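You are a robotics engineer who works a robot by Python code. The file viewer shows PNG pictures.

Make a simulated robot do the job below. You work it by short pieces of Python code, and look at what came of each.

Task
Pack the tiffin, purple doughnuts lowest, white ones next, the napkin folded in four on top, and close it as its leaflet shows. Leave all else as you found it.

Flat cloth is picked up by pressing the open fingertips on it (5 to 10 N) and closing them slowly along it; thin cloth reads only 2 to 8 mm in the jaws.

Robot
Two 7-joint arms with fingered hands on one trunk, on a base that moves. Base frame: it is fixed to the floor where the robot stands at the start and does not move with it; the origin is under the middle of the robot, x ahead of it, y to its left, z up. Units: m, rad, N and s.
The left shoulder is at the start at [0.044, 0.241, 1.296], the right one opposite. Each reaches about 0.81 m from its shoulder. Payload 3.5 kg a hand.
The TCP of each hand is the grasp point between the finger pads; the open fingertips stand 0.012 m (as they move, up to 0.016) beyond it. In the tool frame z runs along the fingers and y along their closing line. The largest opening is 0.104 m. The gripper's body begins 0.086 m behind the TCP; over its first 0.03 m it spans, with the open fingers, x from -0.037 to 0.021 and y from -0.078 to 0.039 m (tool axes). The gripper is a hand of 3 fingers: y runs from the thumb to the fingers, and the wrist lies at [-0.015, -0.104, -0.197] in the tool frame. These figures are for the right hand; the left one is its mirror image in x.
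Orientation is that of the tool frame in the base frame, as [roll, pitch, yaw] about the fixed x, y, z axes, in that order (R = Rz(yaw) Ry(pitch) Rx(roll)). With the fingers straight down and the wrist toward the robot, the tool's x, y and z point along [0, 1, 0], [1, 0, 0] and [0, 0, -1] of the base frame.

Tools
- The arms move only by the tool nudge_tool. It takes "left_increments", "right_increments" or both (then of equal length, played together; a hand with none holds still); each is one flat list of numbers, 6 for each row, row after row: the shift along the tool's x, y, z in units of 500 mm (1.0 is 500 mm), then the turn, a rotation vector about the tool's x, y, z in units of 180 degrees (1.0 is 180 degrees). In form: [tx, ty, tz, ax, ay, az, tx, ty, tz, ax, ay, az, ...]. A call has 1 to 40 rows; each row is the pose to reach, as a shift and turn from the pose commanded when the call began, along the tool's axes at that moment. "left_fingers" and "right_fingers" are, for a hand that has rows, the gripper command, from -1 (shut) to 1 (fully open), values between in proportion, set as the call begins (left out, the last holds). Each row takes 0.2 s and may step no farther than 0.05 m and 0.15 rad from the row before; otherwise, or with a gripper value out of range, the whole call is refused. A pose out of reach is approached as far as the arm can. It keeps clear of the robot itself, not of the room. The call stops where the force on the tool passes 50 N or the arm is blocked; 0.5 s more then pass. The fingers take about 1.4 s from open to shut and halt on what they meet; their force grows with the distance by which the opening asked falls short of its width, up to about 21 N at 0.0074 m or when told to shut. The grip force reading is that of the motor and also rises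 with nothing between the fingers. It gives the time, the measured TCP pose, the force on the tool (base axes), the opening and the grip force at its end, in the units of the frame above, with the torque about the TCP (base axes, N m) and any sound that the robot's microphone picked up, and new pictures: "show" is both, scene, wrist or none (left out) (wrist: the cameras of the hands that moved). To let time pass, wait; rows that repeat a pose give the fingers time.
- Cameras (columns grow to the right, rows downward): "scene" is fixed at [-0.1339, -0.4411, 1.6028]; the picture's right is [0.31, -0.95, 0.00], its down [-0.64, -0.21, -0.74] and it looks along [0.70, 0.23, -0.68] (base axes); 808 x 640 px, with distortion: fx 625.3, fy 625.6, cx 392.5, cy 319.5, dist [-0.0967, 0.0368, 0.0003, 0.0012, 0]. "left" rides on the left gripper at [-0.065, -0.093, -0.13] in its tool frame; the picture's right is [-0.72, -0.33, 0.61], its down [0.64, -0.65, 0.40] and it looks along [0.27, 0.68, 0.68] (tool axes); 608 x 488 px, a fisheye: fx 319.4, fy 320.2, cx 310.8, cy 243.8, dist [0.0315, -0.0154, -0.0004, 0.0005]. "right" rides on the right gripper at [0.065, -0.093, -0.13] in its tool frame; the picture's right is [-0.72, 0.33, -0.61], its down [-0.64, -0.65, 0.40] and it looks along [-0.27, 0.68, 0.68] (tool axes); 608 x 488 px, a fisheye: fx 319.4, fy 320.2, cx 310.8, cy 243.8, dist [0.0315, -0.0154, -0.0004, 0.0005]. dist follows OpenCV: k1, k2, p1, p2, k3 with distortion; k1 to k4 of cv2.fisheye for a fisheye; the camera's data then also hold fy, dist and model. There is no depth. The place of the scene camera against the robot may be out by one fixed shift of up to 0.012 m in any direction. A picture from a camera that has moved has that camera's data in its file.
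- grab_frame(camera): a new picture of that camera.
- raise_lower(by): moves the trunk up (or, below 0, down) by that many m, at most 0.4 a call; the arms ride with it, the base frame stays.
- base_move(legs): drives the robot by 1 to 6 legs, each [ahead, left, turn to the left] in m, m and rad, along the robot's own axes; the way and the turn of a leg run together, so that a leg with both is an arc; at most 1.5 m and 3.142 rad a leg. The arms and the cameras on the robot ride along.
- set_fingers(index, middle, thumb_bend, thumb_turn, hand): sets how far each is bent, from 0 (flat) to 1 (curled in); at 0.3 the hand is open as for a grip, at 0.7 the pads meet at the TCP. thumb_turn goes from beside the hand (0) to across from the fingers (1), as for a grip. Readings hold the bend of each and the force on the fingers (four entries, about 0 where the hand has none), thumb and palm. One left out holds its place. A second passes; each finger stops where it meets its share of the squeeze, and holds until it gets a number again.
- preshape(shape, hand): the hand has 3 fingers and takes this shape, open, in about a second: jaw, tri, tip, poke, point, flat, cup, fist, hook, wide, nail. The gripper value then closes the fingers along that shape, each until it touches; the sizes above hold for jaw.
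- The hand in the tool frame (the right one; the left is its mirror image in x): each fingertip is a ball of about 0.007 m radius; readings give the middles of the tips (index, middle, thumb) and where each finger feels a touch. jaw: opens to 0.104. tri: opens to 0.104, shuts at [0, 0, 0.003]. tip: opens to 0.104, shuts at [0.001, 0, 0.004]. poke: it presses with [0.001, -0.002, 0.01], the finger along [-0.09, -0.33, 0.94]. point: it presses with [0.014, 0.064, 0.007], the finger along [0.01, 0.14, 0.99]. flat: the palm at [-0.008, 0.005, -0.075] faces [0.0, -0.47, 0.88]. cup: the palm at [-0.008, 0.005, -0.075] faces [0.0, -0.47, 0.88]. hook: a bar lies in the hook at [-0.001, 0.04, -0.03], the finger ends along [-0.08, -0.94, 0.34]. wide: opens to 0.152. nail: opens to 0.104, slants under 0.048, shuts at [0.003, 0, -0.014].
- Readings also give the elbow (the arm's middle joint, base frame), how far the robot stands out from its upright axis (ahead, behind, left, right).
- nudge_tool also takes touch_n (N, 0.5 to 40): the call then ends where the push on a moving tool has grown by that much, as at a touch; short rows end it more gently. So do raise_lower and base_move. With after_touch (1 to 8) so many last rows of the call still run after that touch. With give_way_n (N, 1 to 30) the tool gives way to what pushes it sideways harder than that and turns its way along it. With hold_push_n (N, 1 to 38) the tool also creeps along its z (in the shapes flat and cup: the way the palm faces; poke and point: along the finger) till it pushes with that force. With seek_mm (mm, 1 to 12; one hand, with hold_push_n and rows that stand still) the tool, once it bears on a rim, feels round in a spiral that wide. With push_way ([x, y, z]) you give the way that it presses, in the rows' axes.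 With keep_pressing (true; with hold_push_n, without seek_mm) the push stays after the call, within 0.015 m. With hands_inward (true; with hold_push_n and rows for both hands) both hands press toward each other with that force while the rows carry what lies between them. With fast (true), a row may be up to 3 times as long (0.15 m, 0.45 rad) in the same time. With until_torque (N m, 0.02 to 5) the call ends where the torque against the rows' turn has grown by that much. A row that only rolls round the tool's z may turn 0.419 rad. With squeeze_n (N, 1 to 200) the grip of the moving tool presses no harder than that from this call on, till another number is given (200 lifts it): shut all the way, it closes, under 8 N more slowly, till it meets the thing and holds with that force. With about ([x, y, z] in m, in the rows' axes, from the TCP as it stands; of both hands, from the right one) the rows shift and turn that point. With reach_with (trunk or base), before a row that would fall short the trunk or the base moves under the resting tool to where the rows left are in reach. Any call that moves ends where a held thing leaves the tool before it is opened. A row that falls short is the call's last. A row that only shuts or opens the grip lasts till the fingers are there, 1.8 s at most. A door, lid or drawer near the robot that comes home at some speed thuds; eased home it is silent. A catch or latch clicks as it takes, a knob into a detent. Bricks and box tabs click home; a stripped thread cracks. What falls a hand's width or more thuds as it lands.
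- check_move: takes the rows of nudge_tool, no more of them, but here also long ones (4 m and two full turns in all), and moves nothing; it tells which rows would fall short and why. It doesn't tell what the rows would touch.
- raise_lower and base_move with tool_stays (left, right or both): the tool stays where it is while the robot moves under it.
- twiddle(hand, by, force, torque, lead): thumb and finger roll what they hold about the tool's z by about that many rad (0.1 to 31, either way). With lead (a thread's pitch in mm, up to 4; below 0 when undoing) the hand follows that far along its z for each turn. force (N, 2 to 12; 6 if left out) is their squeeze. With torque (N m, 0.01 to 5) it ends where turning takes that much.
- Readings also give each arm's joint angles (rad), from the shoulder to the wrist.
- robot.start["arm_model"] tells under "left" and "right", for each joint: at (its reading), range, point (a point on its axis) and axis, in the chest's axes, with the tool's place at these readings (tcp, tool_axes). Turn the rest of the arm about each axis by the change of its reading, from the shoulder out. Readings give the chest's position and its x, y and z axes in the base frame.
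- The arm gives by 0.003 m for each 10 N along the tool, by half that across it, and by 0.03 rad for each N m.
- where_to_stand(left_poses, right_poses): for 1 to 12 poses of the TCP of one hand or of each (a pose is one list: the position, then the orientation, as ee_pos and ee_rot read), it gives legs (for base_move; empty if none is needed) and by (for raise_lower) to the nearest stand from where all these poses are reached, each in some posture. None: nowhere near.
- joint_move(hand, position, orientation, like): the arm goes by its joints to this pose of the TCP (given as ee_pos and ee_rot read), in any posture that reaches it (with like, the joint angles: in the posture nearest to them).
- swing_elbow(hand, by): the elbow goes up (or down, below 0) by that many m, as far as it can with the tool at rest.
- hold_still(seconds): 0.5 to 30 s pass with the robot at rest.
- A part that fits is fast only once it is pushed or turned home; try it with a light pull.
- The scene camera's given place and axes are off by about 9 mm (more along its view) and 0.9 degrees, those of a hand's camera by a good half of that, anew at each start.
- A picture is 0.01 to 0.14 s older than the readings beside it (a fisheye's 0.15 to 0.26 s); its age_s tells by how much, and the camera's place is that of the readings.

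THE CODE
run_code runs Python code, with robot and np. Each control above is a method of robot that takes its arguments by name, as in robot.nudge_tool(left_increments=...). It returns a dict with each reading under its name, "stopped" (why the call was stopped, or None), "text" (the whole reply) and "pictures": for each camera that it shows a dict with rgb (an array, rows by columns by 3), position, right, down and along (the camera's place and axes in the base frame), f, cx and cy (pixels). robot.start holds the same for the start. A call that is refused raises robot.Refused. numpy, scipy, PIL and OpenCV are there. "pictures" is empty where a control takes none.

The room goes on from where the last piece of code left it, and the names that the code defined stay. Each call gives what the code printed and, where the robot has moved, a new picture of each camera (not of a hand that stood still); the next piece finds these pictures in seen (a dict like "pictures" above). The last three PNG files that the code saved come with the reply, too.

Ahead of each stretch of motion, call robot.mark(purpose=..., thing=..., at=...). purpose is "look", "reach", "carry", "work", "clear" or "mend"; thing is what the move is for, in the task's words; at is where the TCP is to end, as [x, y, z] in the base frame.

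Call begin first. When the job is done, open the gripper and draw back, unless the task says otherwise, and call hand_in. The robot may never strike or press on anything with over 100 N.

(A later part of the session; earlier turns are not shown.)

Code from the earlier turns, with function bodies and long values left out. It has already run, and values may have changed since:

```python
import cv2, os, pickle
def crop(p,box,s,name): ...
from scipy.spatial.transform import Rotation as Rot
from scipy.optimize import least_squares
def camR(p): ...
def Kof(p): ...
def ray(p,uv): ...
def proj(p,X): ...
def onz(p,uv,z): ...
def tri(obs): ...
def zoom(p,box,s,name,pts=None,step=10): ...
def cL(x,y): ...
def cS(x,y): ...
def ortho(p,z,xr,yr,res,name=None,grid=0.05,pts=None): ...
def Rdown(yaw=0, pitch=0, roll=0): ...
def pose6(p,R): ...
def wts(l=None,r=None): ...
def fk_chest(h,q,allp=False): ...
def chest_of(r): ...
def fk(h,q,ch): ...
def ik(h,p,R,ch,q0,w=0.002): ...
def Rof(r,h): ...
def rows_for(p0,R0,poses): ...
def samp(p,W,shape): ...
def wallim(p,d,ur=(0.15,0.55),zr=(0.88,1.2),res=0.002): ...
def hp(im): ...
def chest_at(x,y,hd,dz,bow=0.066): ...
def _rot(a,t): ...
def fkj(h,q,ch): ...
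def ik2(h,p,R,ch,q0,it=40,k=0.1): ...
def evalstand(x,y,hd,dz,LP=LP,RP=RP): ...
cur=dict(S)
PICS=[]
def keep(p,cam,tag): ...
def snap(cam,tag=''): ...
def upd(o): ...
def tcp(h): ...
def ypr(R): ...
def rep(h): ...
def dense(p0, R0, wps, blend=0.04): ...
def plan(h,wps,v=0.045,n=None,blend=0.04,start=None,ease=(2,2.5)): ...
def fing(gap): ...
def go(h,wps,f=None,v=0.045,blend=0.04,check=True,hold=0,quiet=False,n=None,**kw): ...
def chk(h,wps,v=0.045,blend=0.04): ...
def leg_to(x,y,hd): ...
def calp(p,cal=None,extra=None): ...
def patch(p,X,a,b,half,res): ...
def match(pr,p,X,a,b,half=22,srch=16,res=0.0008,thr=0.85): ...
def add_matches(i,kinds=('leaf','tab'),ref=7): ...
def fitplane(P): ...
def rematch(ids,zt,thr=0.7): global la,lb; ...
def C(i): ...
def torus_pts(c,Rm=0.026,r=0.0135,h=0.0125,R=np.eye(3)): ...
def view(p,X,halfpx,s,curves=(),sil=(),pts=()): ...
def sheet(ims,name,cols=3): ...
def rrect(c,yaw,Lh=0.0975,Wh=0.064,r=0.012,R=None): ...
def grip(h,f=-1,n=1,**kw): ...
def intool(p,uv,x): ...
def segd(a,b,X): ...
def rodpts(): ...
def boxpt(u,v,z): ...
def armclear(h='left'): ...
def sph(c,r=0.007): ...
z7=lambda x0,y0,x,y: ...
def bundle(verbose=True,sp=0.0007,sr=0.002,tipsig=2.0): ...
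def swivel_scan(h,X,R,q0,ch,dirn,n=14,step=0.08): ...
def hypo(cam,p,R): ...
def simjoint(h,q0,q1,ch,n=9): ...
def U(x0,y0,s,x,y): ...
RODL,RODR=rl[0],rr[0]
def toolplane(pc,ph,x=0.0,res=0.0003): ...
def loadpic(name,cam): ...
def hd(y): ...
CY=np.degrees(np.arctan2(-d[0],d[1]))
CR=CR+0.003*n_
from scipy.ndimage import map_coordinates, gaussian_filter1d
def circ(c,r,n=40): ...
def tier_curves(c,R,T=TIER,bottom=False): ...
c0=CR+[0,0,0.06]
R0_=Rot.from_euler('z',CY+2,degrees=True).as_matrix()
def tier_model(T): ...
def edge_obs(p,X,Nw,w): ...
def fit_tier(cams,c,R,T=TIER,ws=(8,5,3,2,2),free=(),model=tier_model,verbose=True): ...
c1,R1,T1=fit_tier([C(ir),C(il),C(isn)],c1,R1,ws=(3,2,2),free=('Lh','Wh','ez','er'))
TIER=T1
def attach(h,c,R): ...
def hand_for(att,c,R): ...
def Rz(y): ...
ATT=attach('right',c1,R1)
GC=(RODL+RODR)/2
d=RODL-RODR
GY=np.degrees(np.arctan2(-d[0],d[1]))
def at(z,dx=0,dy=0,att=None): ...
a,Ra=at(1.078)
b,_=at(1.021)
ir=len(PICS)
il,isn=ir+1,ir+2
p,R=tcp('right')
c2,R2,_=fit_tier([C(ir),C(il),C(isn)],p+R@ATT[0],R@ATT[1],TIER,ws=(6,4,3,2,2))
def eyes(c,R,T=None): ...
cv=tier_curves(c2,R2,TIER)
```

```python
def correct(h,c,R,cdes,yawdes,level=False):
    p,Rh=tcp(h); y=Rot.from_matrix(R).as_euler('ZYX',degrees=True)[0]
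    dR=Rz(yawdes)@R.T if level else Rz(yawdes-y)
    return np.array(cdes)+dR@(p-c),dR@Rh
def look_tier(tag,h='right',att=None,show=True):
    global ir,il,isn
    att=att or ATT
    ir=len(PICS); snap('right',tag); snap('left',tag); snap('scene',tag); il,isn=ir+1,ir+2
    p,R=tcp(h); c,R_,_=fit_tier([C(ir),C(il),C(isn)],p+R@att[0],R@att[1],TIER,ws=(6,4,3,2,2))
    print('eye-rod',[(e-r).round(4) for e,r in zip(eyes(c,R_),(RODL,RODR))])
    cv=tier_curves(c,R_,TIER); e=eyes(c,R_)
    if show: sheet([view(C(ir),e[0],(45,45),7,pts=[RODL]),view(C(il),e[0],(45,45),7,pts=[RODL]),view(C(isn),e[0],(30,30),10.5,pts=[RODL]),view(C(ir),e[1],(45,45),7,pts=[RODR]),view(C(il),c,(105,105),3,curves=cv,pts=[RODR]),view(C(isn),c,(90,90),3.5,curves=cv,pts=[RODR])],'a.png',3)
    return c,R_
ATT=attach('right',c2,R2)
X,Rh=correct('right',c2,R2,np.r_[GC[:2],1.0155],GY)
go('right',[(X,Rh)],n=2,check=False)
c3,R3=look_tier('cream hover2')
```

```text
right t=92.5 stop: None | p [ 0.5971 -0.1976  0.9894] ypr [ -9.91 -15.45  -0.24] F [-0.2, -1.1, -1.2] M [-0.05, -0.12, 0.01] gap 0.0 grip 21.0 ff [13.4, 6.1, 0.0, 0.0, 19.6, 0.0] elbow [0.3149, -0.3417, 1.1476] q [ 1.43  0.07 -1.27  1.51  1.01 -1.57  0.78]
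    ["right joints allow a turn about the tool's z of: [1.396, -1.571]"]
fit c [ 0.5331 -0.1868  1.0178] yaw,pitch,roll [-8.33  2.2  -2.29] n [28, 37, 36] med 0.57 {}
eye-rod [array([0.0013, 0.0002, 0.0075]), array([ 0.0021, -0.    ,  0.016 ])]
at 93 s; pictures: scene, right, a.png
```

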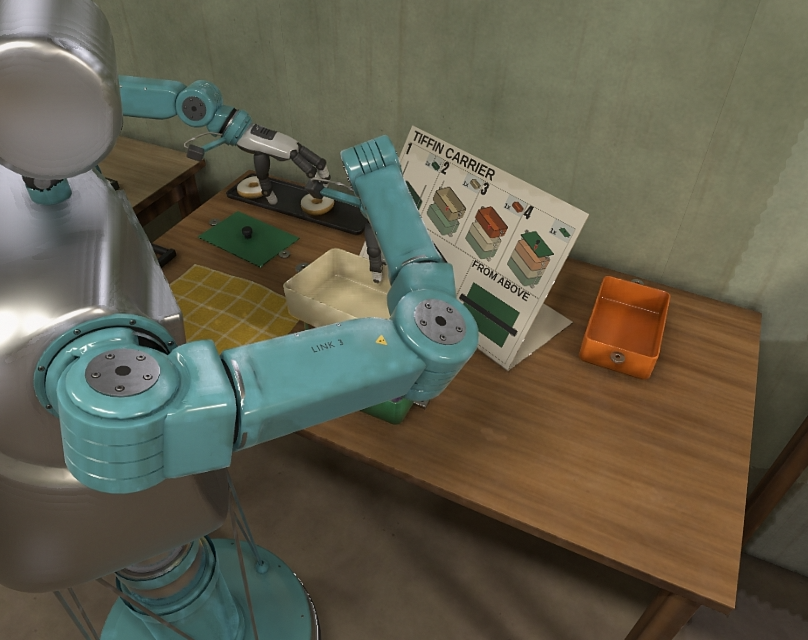

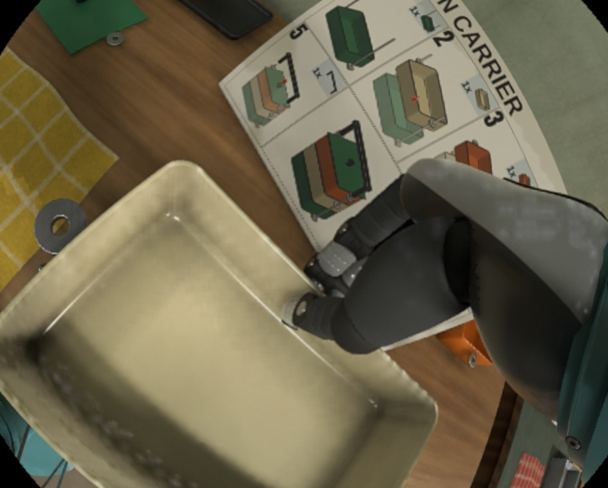

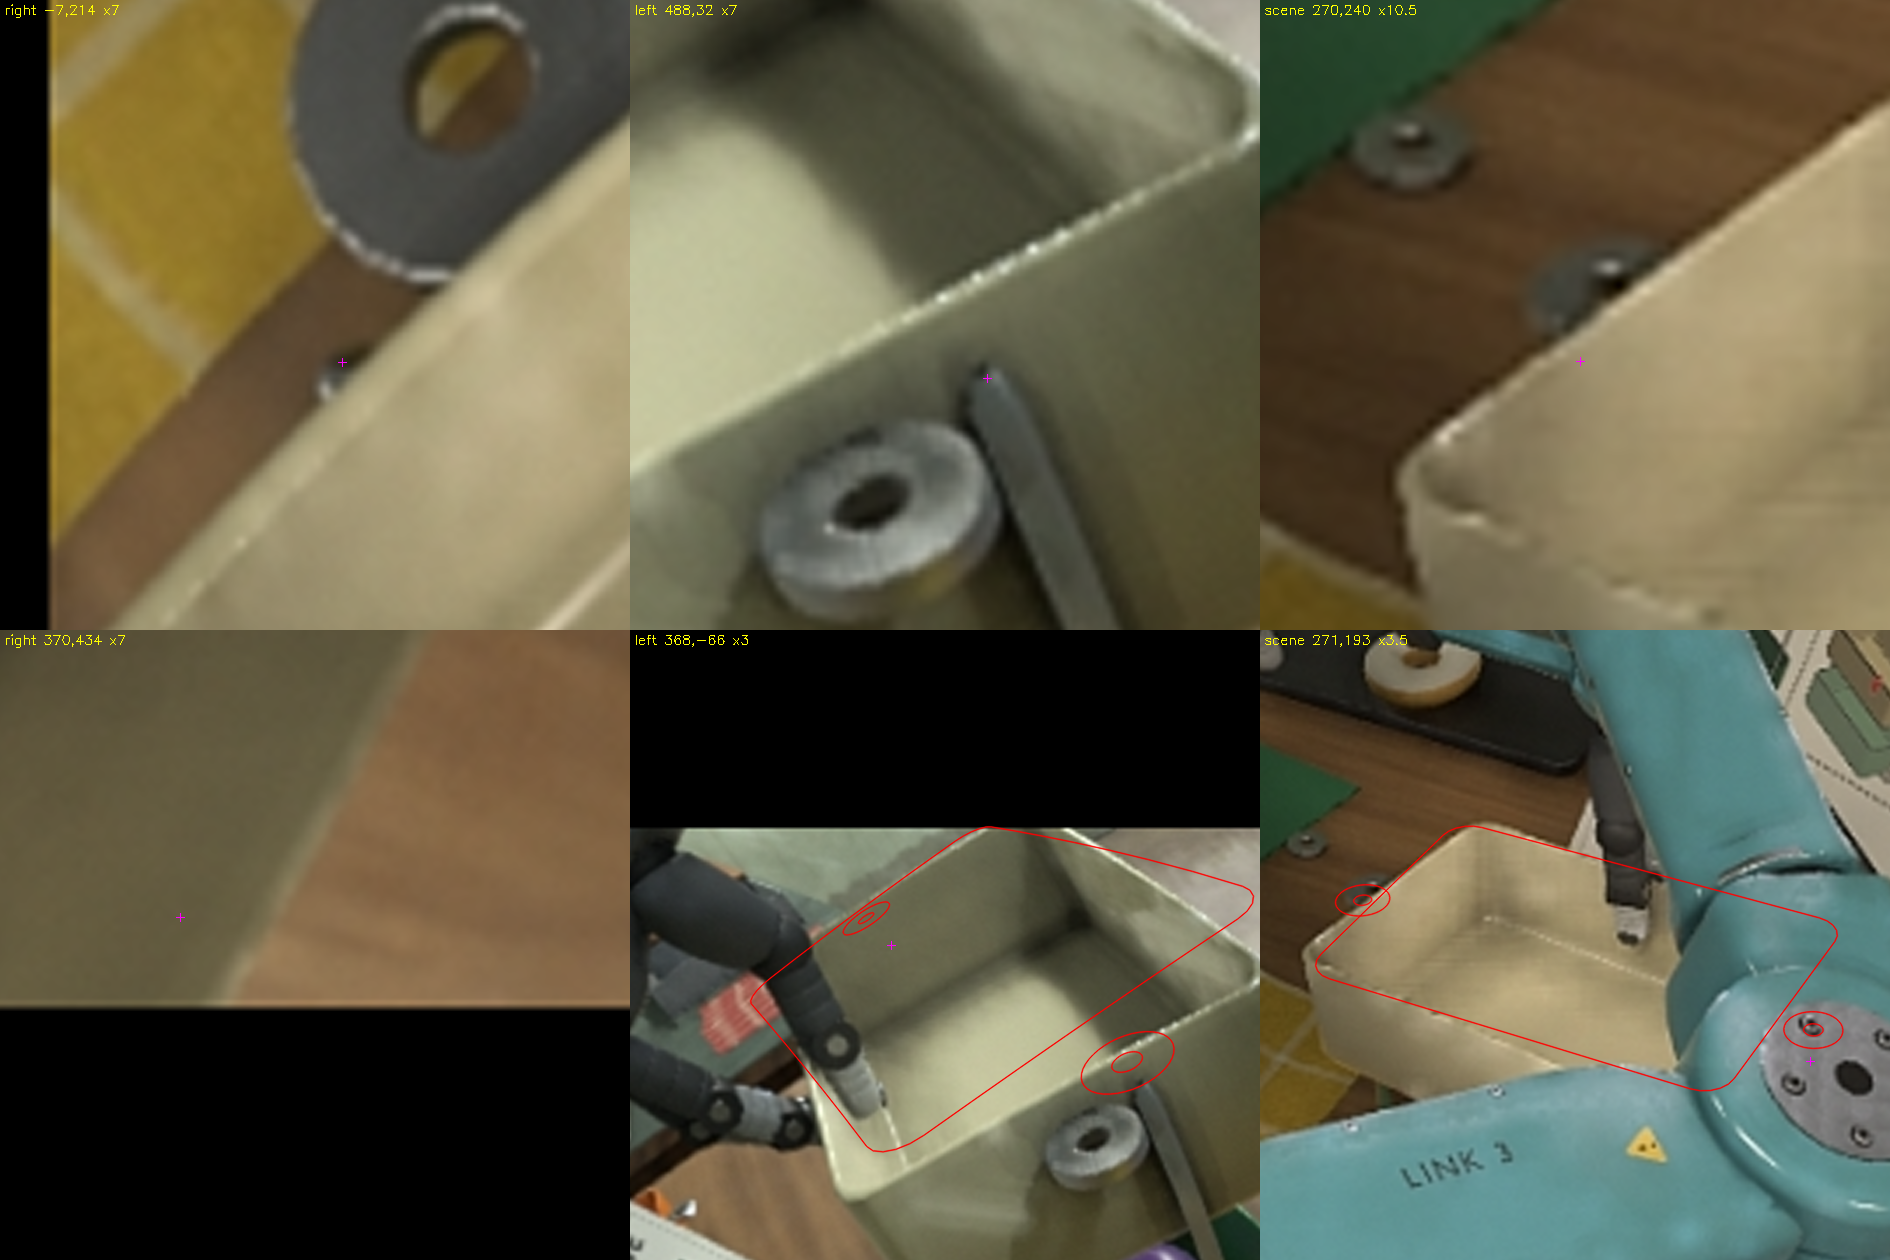

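```python
print(cur['right_fingertips'],cur.get('right_touch'),cur['right_bend'])
ir=len(PICS); snap('right','x'); snap('left','x'); snap('scene','x'); il,isn=ir+1,ir+2
eL=tri([(C(ir),U(-7,214,7,470,85)),(C(il),U(488,32,7,868-630,503))]); print(eL)
best=[]
for yw in(-16,-20,-24):
  for ro in(0,-4,-8):
    Rt=Rot.from_euler('ZYX',[yw,0,ro],degrees=True).as_matrix(); ct=eL[0]-Rt@np.array([0,0.11,TIER['ez']])
    c,R_,_=fit_tier([C(ir),C(il),C(isn)],ct,Rt,TIER,ws=(12,8,5,3,2,2)); best.append((c,R_))
```

```text
[[0.0042, 0.0041, 0.0029], [-0.0126, 0.0017, 0.0018], [0.0016, -0.009, 0.002]] [[0.0057, -0.0002, 0.0043], [-0.011, -0.0025, 0.0036], [0.0007, -0.0056, 0.0011]] [0.71, 0.72, 0.68, 1.0]
(array([ 0.5662, -0.0762,  0.9962]), [[1.5, -1.1], [1.0, -0.5]])
fit c [ 0.5321 -0.1788  1.0144] yaw,pitch,roll [-18.03   0.37  -5.56] n [69, 73, 51] med 0.46 {}
fit c [ 0.5322 -0.1788  1.0144] yaw,pitch,roll [-18.02   0.45  -5.57] n [69, 73, 51] med 0.41 {}
fit c [ 0.5354 -0.18    1.0143] yaw,pitch,roll [-16.84   3.53  -5.37] n [65, 80, 48] med 0.50 {}
fit c [ 0.5301 -0.1781  1.014 ] yaw,pitch,roll [-18.63  -2.28  -5.43] n [68, 67, 50] med 0.43 {}
fit c [ 0.5322 -0.1788  1.0144] yaw,pitch,roll [-18.02   0.46  -5.57] n [69, 73, 51] med 0.39 {}
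fit c [ 0.5321 -0.1788  1.0144] yaw,pitch,roll [-18.02   0.41  -5.58] n [69, 73, 51] med 0.40 {}
fit c [ 0.5242 -0.1776  1.0052] yaw,pitch,roll [-22.13  -5.03   1.62] n [38, 49, 60] med 0.36 {}
fit c [ 0.5216 -0.1755  1.01  ] yaw,pitch,roll [-21.89 -12.45  -3.01] n [52, 57, 46] med 0.54 {}
fit c [ 0.5319 -0.1787  1.0143] yaw,pitch,roll [-18.06   0.06  -5.57] n [70, 75, 52] med 0.40 {}
at 93 s; pictures: none, as the robot has not moved
```

```python
c4,R4=best[1]; ATT=attach('right',c4,R4); print(ATT, eyes(c4,R4))
robot.mark(purpose='mend',thing='cream tier',at=[0.597,-0.186,1.01])
p,R=tcp('right')
X,Rh=correct('right',c4,R4,np.r_[GC[:2],c4[2]+0.021],GY); print(X,ypr(Rh))
go('right',[(p+[0,-0.001,0.02],R,0.004),(X,Rh)],v=0.015)
print(cur['right_fingertips'],cur.get('right_touch'),cur['right_bend'])
c5,R5=look_tier('cream hover3')
```

```text
(array([ 0.0073, -0.0714, -0.0063]), array([[-0.1422,  0.9856,  0.091 ],
       [ 0.9563,  0.1606, -0.2444],
       [-0.2555,  0.0523, -0.9654]])) [array([ 0.5657, -0.0754,  0.9961]), array([ 0.4981, -0.2836,  1.0174])]
[ 0.5983 -0.1949  1.0104] [ -0.34 -15.45  -0.24]
right t=94.4 stop: None | p [ 0.5974 -0.1945  1.0122] ypr [ -0.76 -15.5   -0.3 ] F [-0.1, -0.1, -2.2] M [-0.01, -0.14, 0.02] gap 0.0 grip 21.0 ff [13.7, 7.2, 0.1, 0.0, 20.9, 0.0] elbow [0.3162, -0.3428, 1.1577] q [ 1.46  0.06 -1.24  1.49  1.09 -1.56  0.6 ]
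    ["right joints allow a turn about the tool's z of: [1.396, -1.396]"]
[[0.0066, 0.0041, 0.0026], [-0.0099, 0.0024, 0.0032], [0.0019, -0.0089, 0.0028]] [[0.007, 0.0004, 0.0043], [-0.0092, -0.0022, 0.0053], [0.0016, -0.0052, 0.0002]] [0.71, 0.71, 0.68, 1.0]
fit c [ 0.5321 -0.1867  1.0367] yaw,pitch,roll [-7.29  1.15 -2.54] n [64, 31, 52] med 0.34 {}
eye-rod [array([-0.0015,  0.0005,  0.0259]), array([ 0.0031, -0.0002,  0.0354])]
at 94 s; pictures: scene, right, a.png
```

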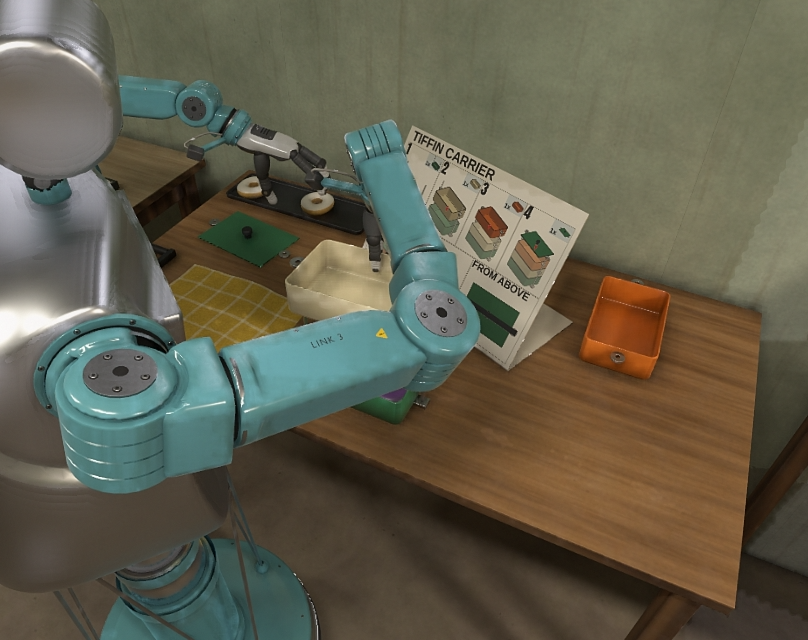

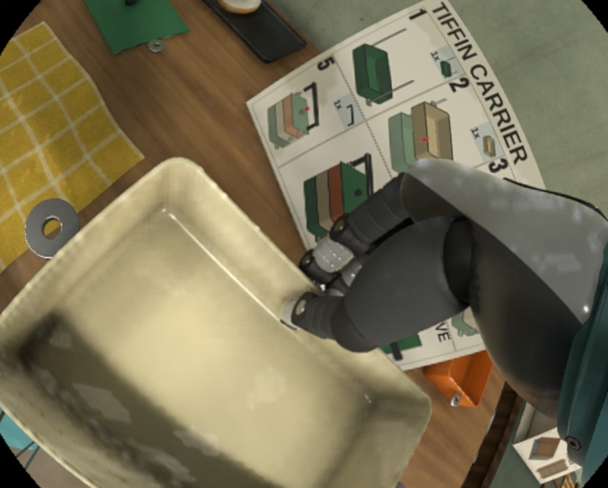

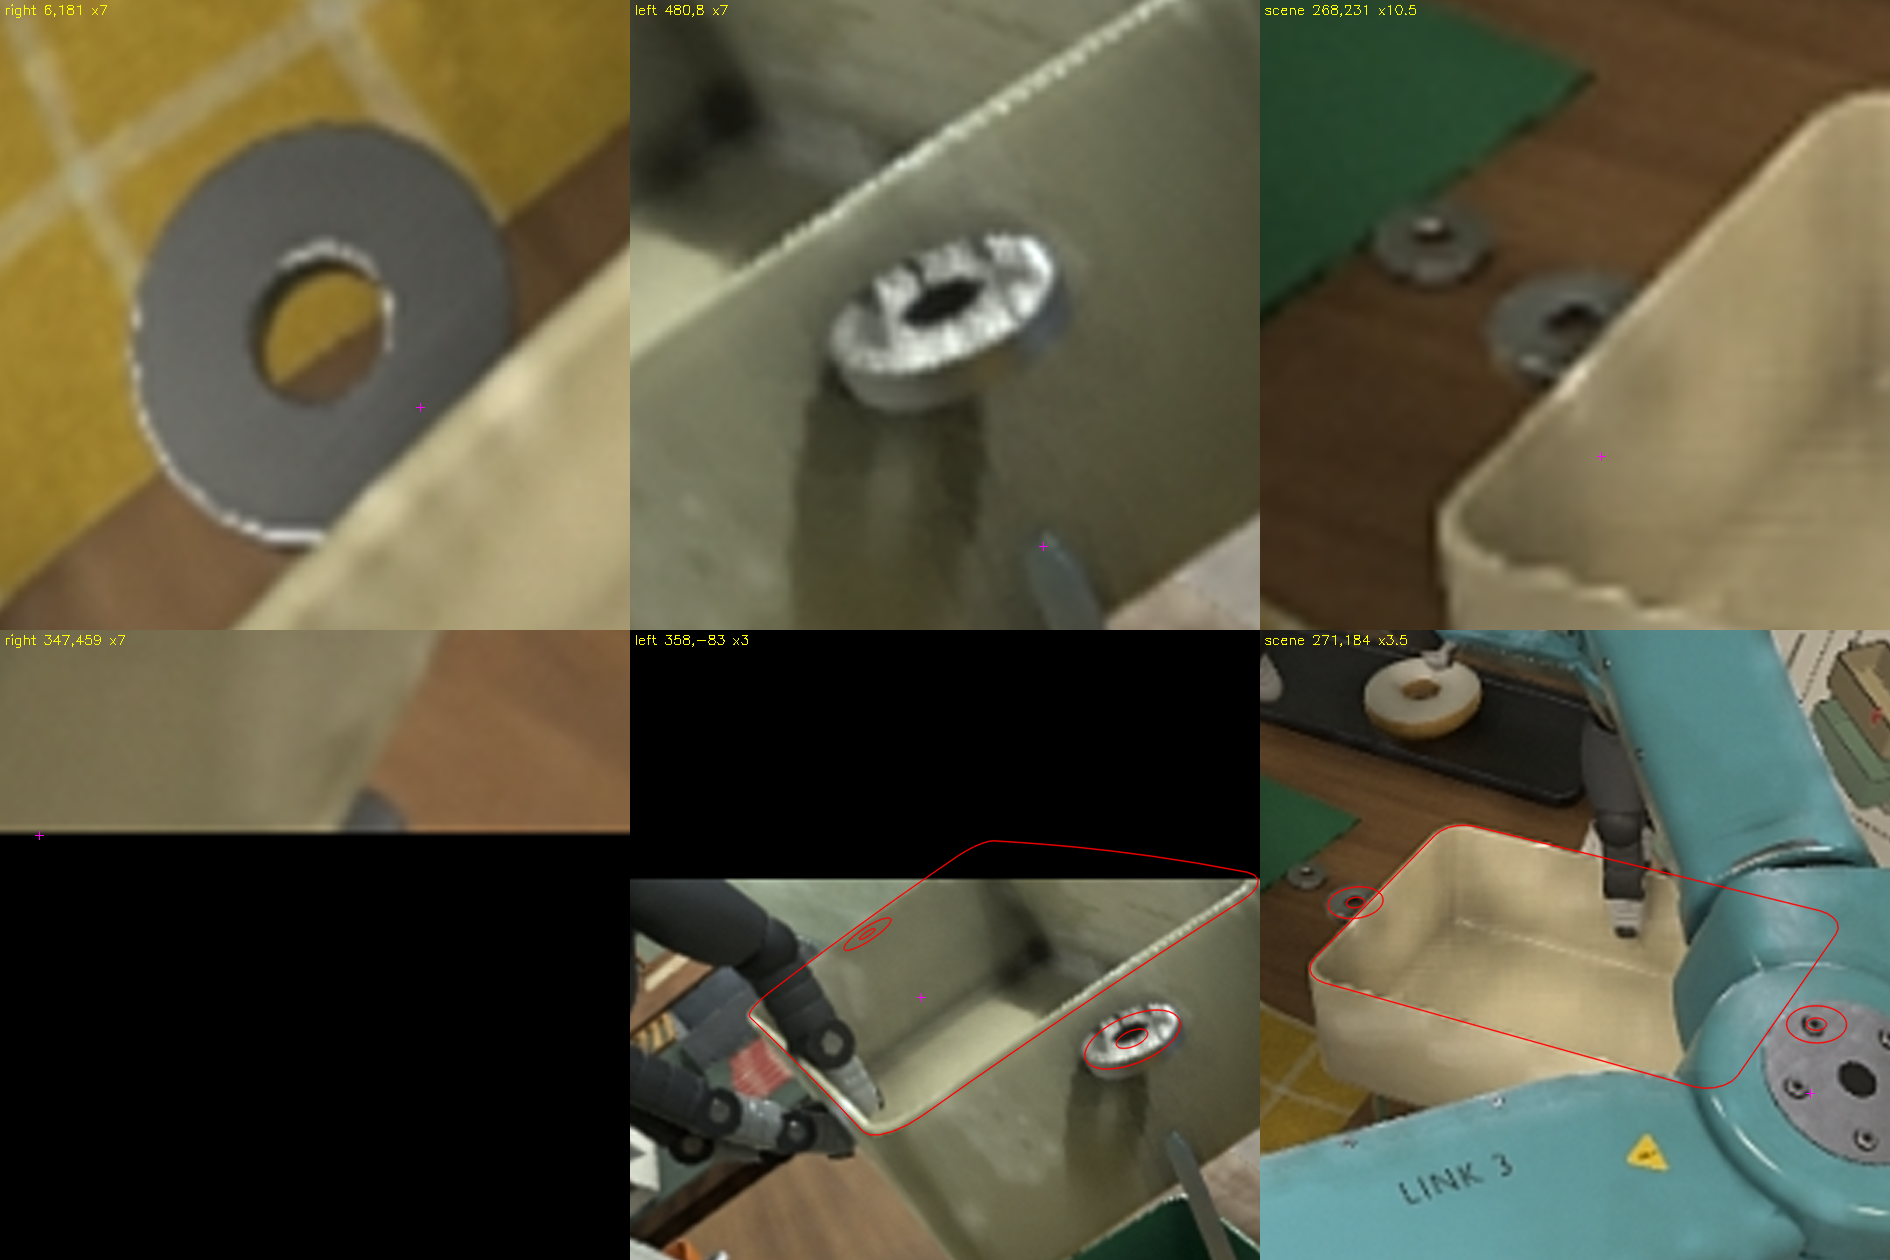

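```python
eL=tri([(C(ir),U(6,181,7,322,325)),(C(il),U(480,8,7,944-630,300)),(C(isn),U(268,231,10.5,1572-1260,322))]); print(eL,eL[0]-RODL)
res_=[]
for yw,pi_,ro in[(-7.3,1,-2.5),(-7,4,-2.5),(-7,4,0),(-9,3,-2),(-6,5,-1)]:
    Rt=Rot.from_euler('ZYX',[yw,pi_,ro],degrees=True).as_matrix(); ct=eL[0]-Rt@np.array([0,0.11,TIER['ez']])
    res_.append(fit_tier([C(ir),C(il),C(isn)],ct,Rt,TIER,ws=(8,5,4,3,2,2,2))[:2])
c5,R5=res_[1]; cv=tier_curves(c5,R5,TIER,bottom=True)
sheet([view(C(ir),(230,320),(230,170),2.3,curves=cv[:5]),view(C(il),(500,85),(110,85),4.2,curves=cv)],'a.png',1)
sheet([view(C(isn),(350,330),(100,100),6,curves=cv+[rrect(np.r_[GC[:2],0.856],GY)],pts=[np.r_[RODR[:2],0.803]])],'b.png')
```

```text
(array([ 0.5451, -0.0782,  1.0251]), [[-1.9, -0.1], [0.1, 0.4], [0.5, -0.1]]) [-0.0021  0.0002  0.0269]
fit c [ 0.5331 -0.1874  1.0361] yaw,pitch,roll [-6.68  2.06 -1.7 ] n [72, 22, 54] med 0.28 {}
fit c [ 0.5331 -0.1875  1.0362] yaw,pitch,roll [-6.69  2.09 -1.7 ] n [72, 22, 54] med 0.25 {}
fit c [ 0.5331 -0.1874  1.0362] yaw,pitch,roll [-6.69  2.14 -1.71] n [72, 22, 54] med 0.26 {}
fit c [ 0.5331 -0.1874  1.0361] yaw,pitch,roll [-6.67  2.05 -1.68] n [72, 22, 54] med 0.28 {}
fit c [ 0.5331 -0.1874  1.0361] yaw,pitch,roll [-6.67  2.05 -1.69] n [72, 22, 54] med 0.27 {}
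at 94 s; pictures: a.png, b.png
```

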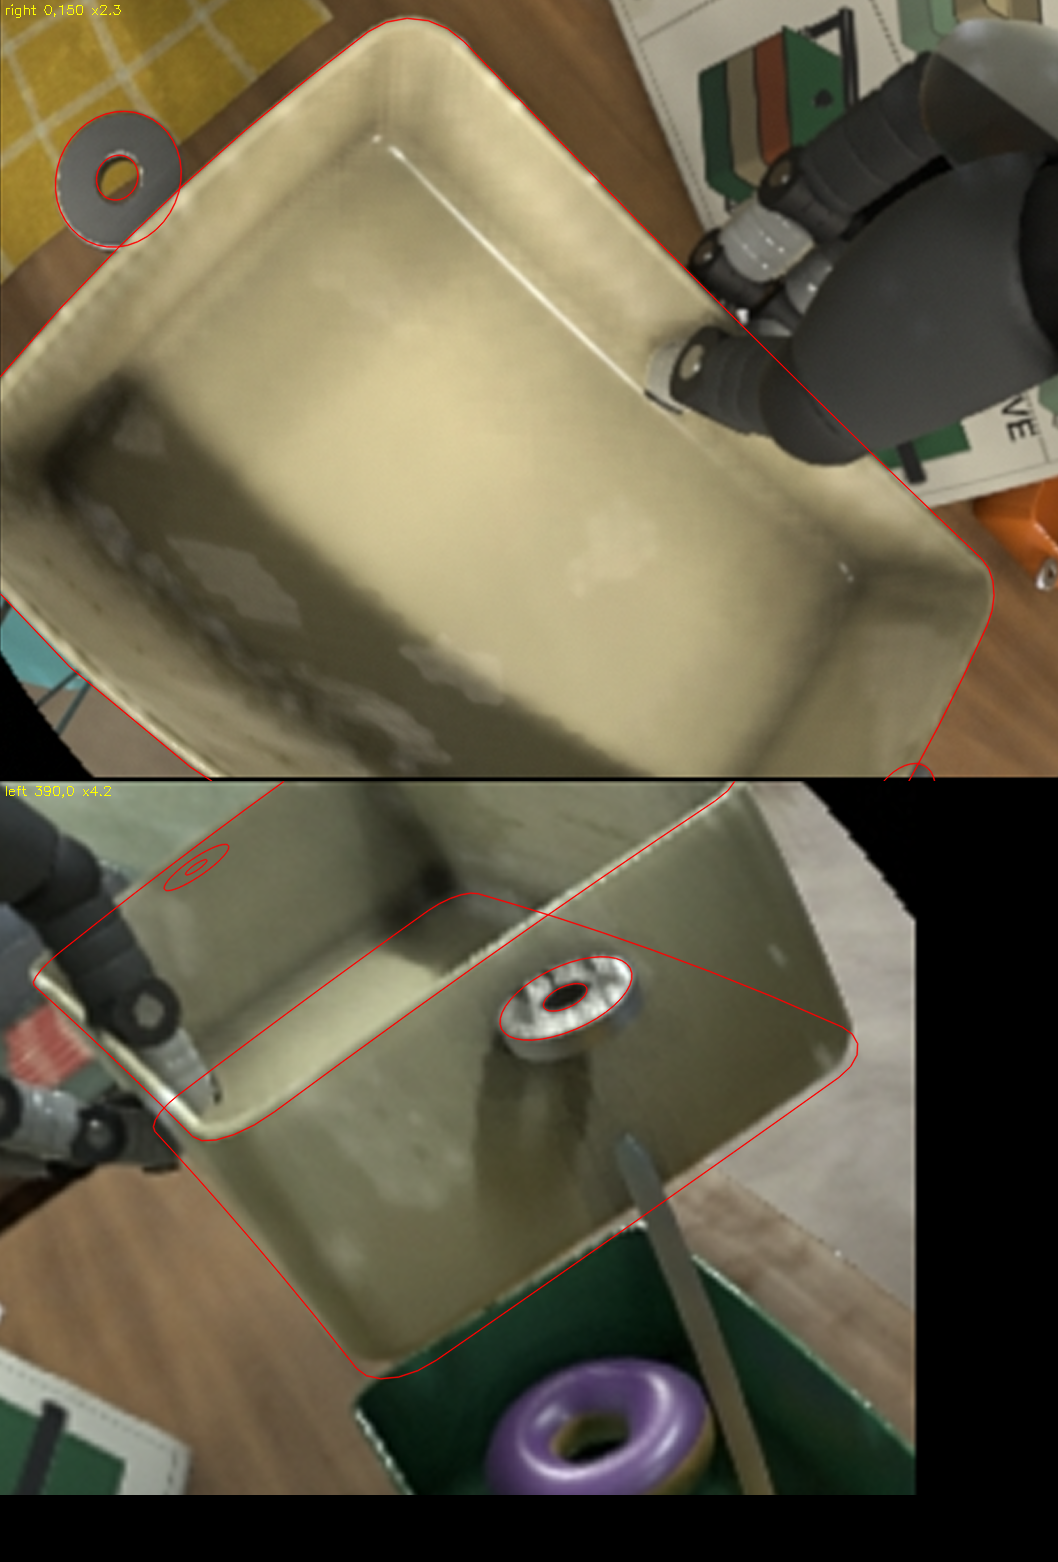

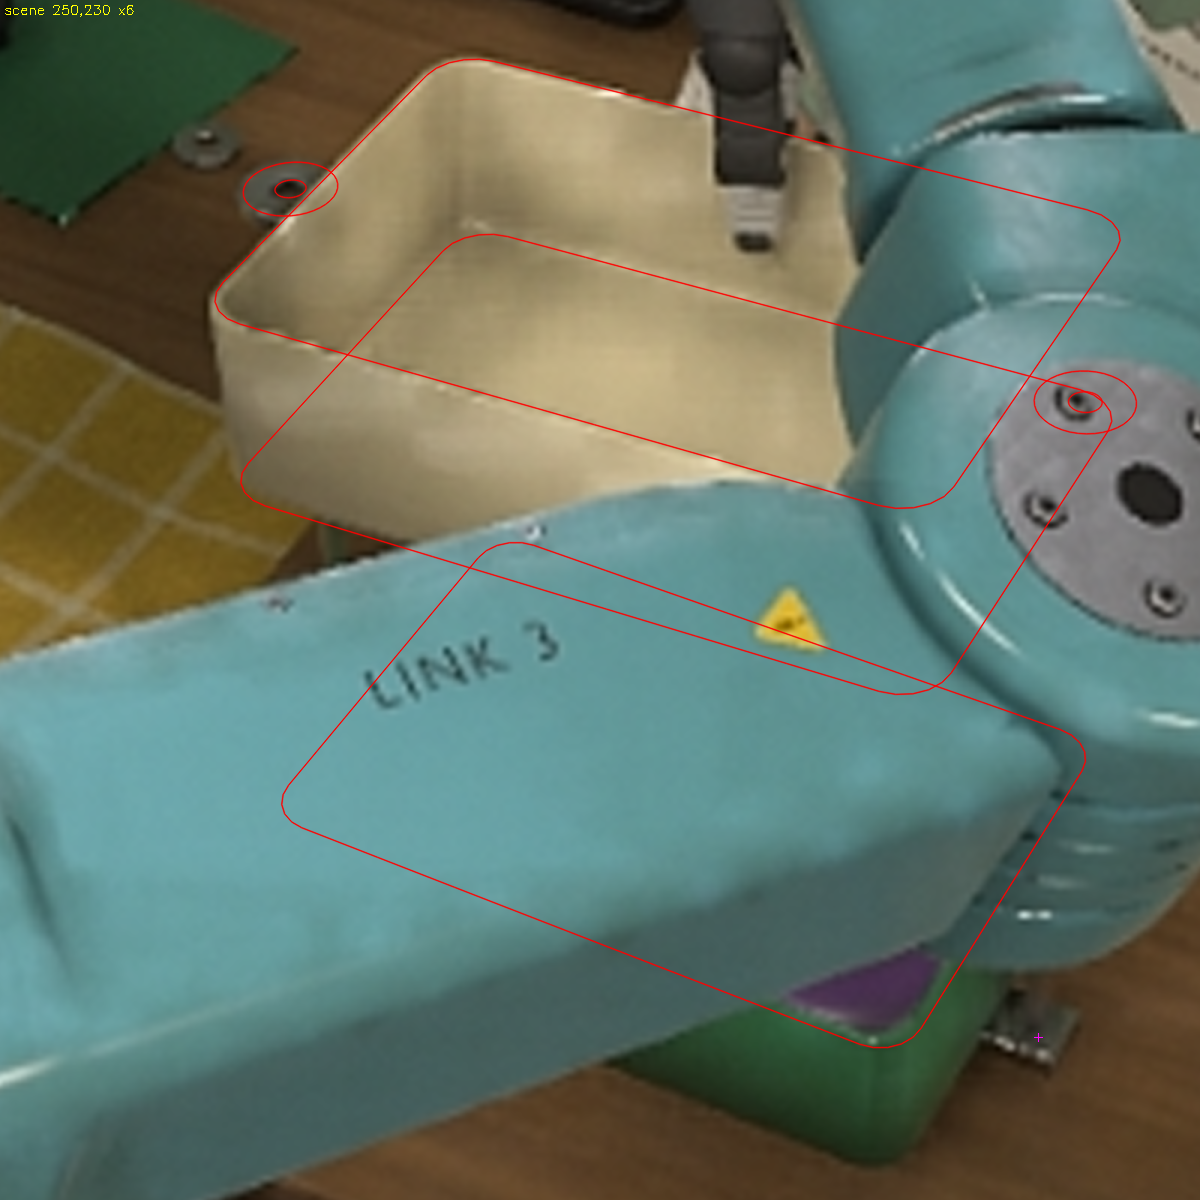

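```python
ATT=attach('right',c5,R5)
def align(c,R,dzL,h='right',off=(0,0)):
    y=Rot.from_matrix(R).as_euler('ZYX',degrees=True)[0]; e=eyes(c,R); d=e[0]-e[1]; y=np.degrees(np.arctan2(-d[0],d[1]))
    p,Rh=tcp(h); dR=Rz(GY-y); m=(e[0]+e[1])/2; tgt=np.r_[GC[0]+off[0],GC[1]+off[1],m[2]+(RODL[2]+dzL-e[0][2])]
    return tgt+dR@(p-m),dR@Rh
robot.mark(purpose='work',thing='cream tier onto the rods',at=[0.597,-0.195,0.89])
X,Rh=align(c5,R5,0.0115)
go('right',[(X,Rh)],v=0.007,check=False)
print(cur['right_fingertips'])
c6,R6=look_tier('cream hover4')
```

```text
right t=95.6 stop: None | p [ 0.5963 -0.1952  0.9964] ypr [ -1.95 -15.16  -0.06] F [0.4, -1.1, -2.5] M [-0.01, -0.15, -0.01] gap 0.0 grip 21.2 ff [14.2, 7.0, 0.0, 0.0, 21.3, 0.0] elbow [0.3138, -0.3446, 1.1451] q [ 1.43  0.08 -1.25  1.51  1.05 -1.54  0.63]
    ["right joints allow a turn about the tool's z of: [1.396, -1.396]"]
[[0.0066, 0.0041, 0.0026], [-0.0099, 0.0024, 0.0032], [0.0019, -0.0089, 0.0028]]
fit c [ 0.5308 -0.1896  1.0211] yaw,pitch,roll [-6.5   3.33 -0.25] n [64, 43, 55] med 0.50 {}
eye-rod [array([-0.0045, -0.0019,  0.0148]), array([ 0.0029, -0.0031,  0.0155])]
at 96 s; pictures: scene, right, a.png
```

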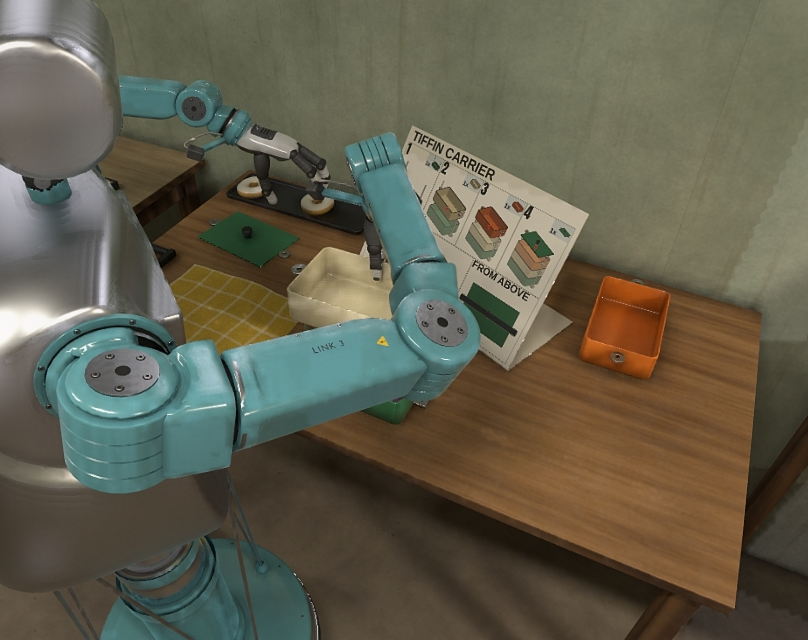

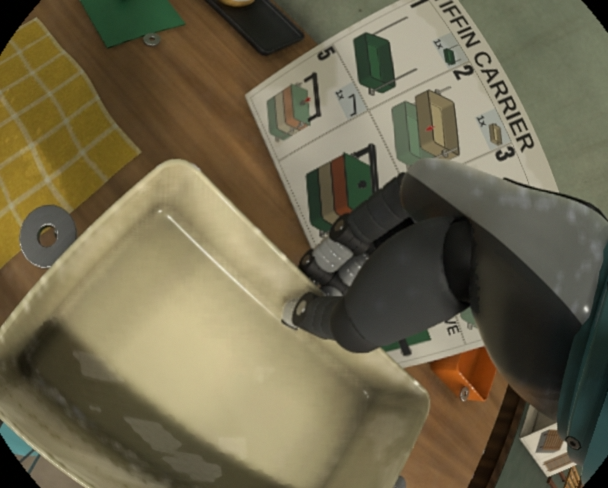

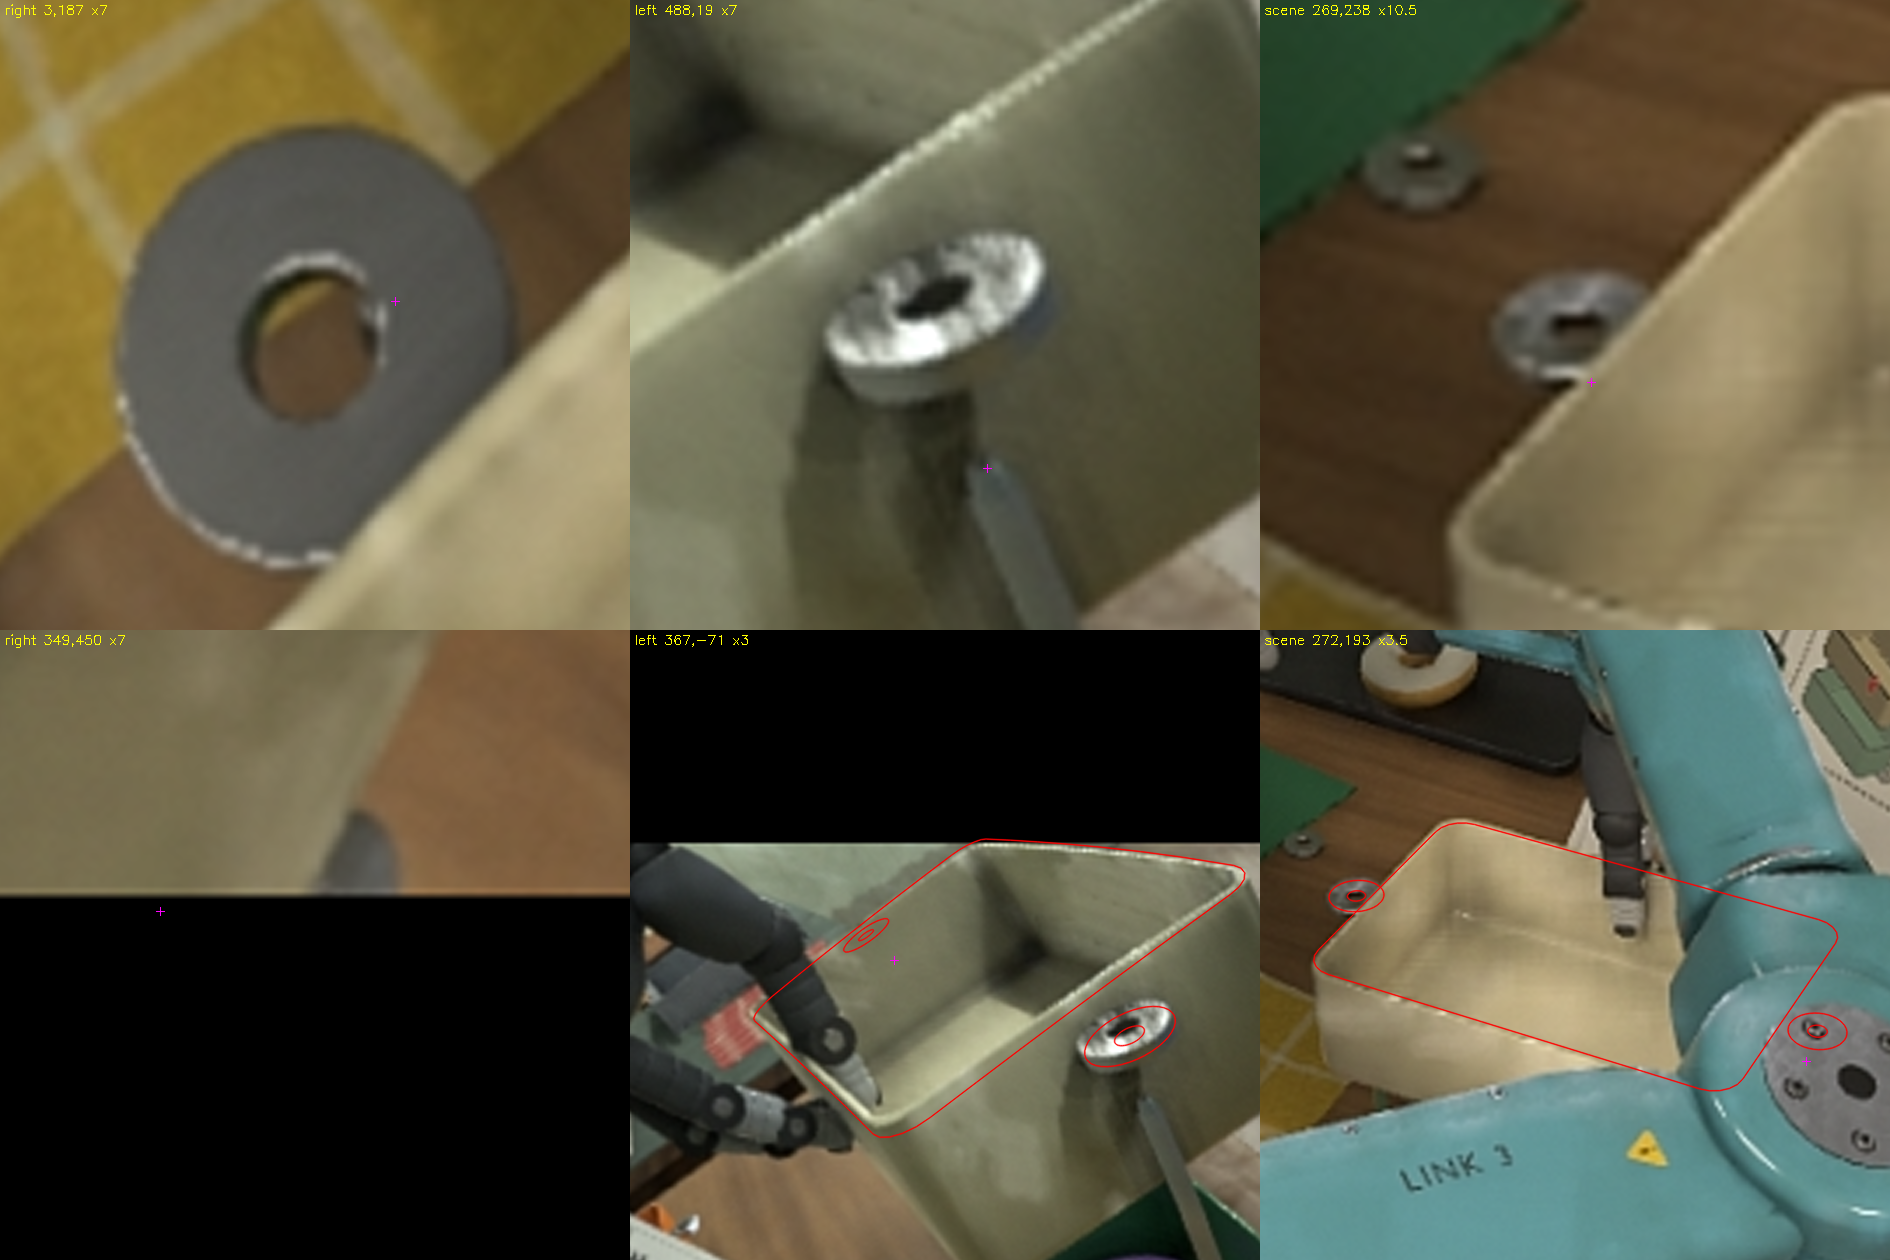

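```python
def refit(tag,c,R,rep_=2):
    global ir,il,isn
    ir=len(PICS); snap('right',tag); snap('left',tag); snap('scene',tag); il,isn=ir+1,ir+2
    for k in range(rep_): c,R,_=fit_tier([C(ir),C(il),C(isn)],c,R,TIER,ws=(8,5,4,3,2,2),verbose=(k==rep_-1))
    print('eye-rod',[(e-r).round(4) for e,r in zip(eyes(c,R),(RODL,RODR))],[PICS[i]['age_s'] for i in(ir,il,isn)])
    return c,R
for k in range(2): c6,R6,_=fit_tier([C(ir),C(il),C(isn)],c6+[0,0,0.001],R6,TIER,ws=(10,8,5,4,3,2,2))
c7,R7=refit('cream hover5',c6,R6)
for cam in(ir,il,isn): fit_tier([C(cam)],c7,R7,TIER,ws=(3,2,2))
cv=tier_curves(c7,R7,TIER)
sheet([view(C(ir),(230,320),(230,170),2.3,curves=cv[:5],pts=[RODL]),view(C(il),(500,85),(110,85),4.2,curves=cv,pts=[RODL])],'a.png',1)
```

```text
fit c [ 0.5287 -0.1901  1.0224] yaw,pitch,roll [-6.68  1.21 -0.46] n [63, 47, 56] med 0.28 {}
fit c [ 0.5287 -0.1902  1.0225] yaw,pitch,roll [-6.72  1.24 -0.45] n [62, 46, 56] med 0.26 {}
fit c [ 0.5286 -0.1901  1.0224] yaw,pitch,roll [-6.74  1.15 -0.46] n [63, 47, 55] med 0.28 {}
eye-rod [array([-0.0059, -0.0024,  0.0156]), array([ 0.0006, -0.0036,  0.0172])] [0.229, 0.21, 0.083]
fit c [ 0.5298 -0.1904  1.0203] yaw,pitch,roll [-6.07  1.18  0.46] n [75] med 0.12 {}
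fit c [ 0.5293 -0.192   1.0224] yaw,pitch,roll [-6.75  1.56 -0.26] n [48] med 0.14 {}
fit c [ 0.527  -0.1925  1.0257] yaw,pitch,roll [-5.34  2.59  0.32] n [57] med 0.04 {}
at 96 s; pictures: a.png
```

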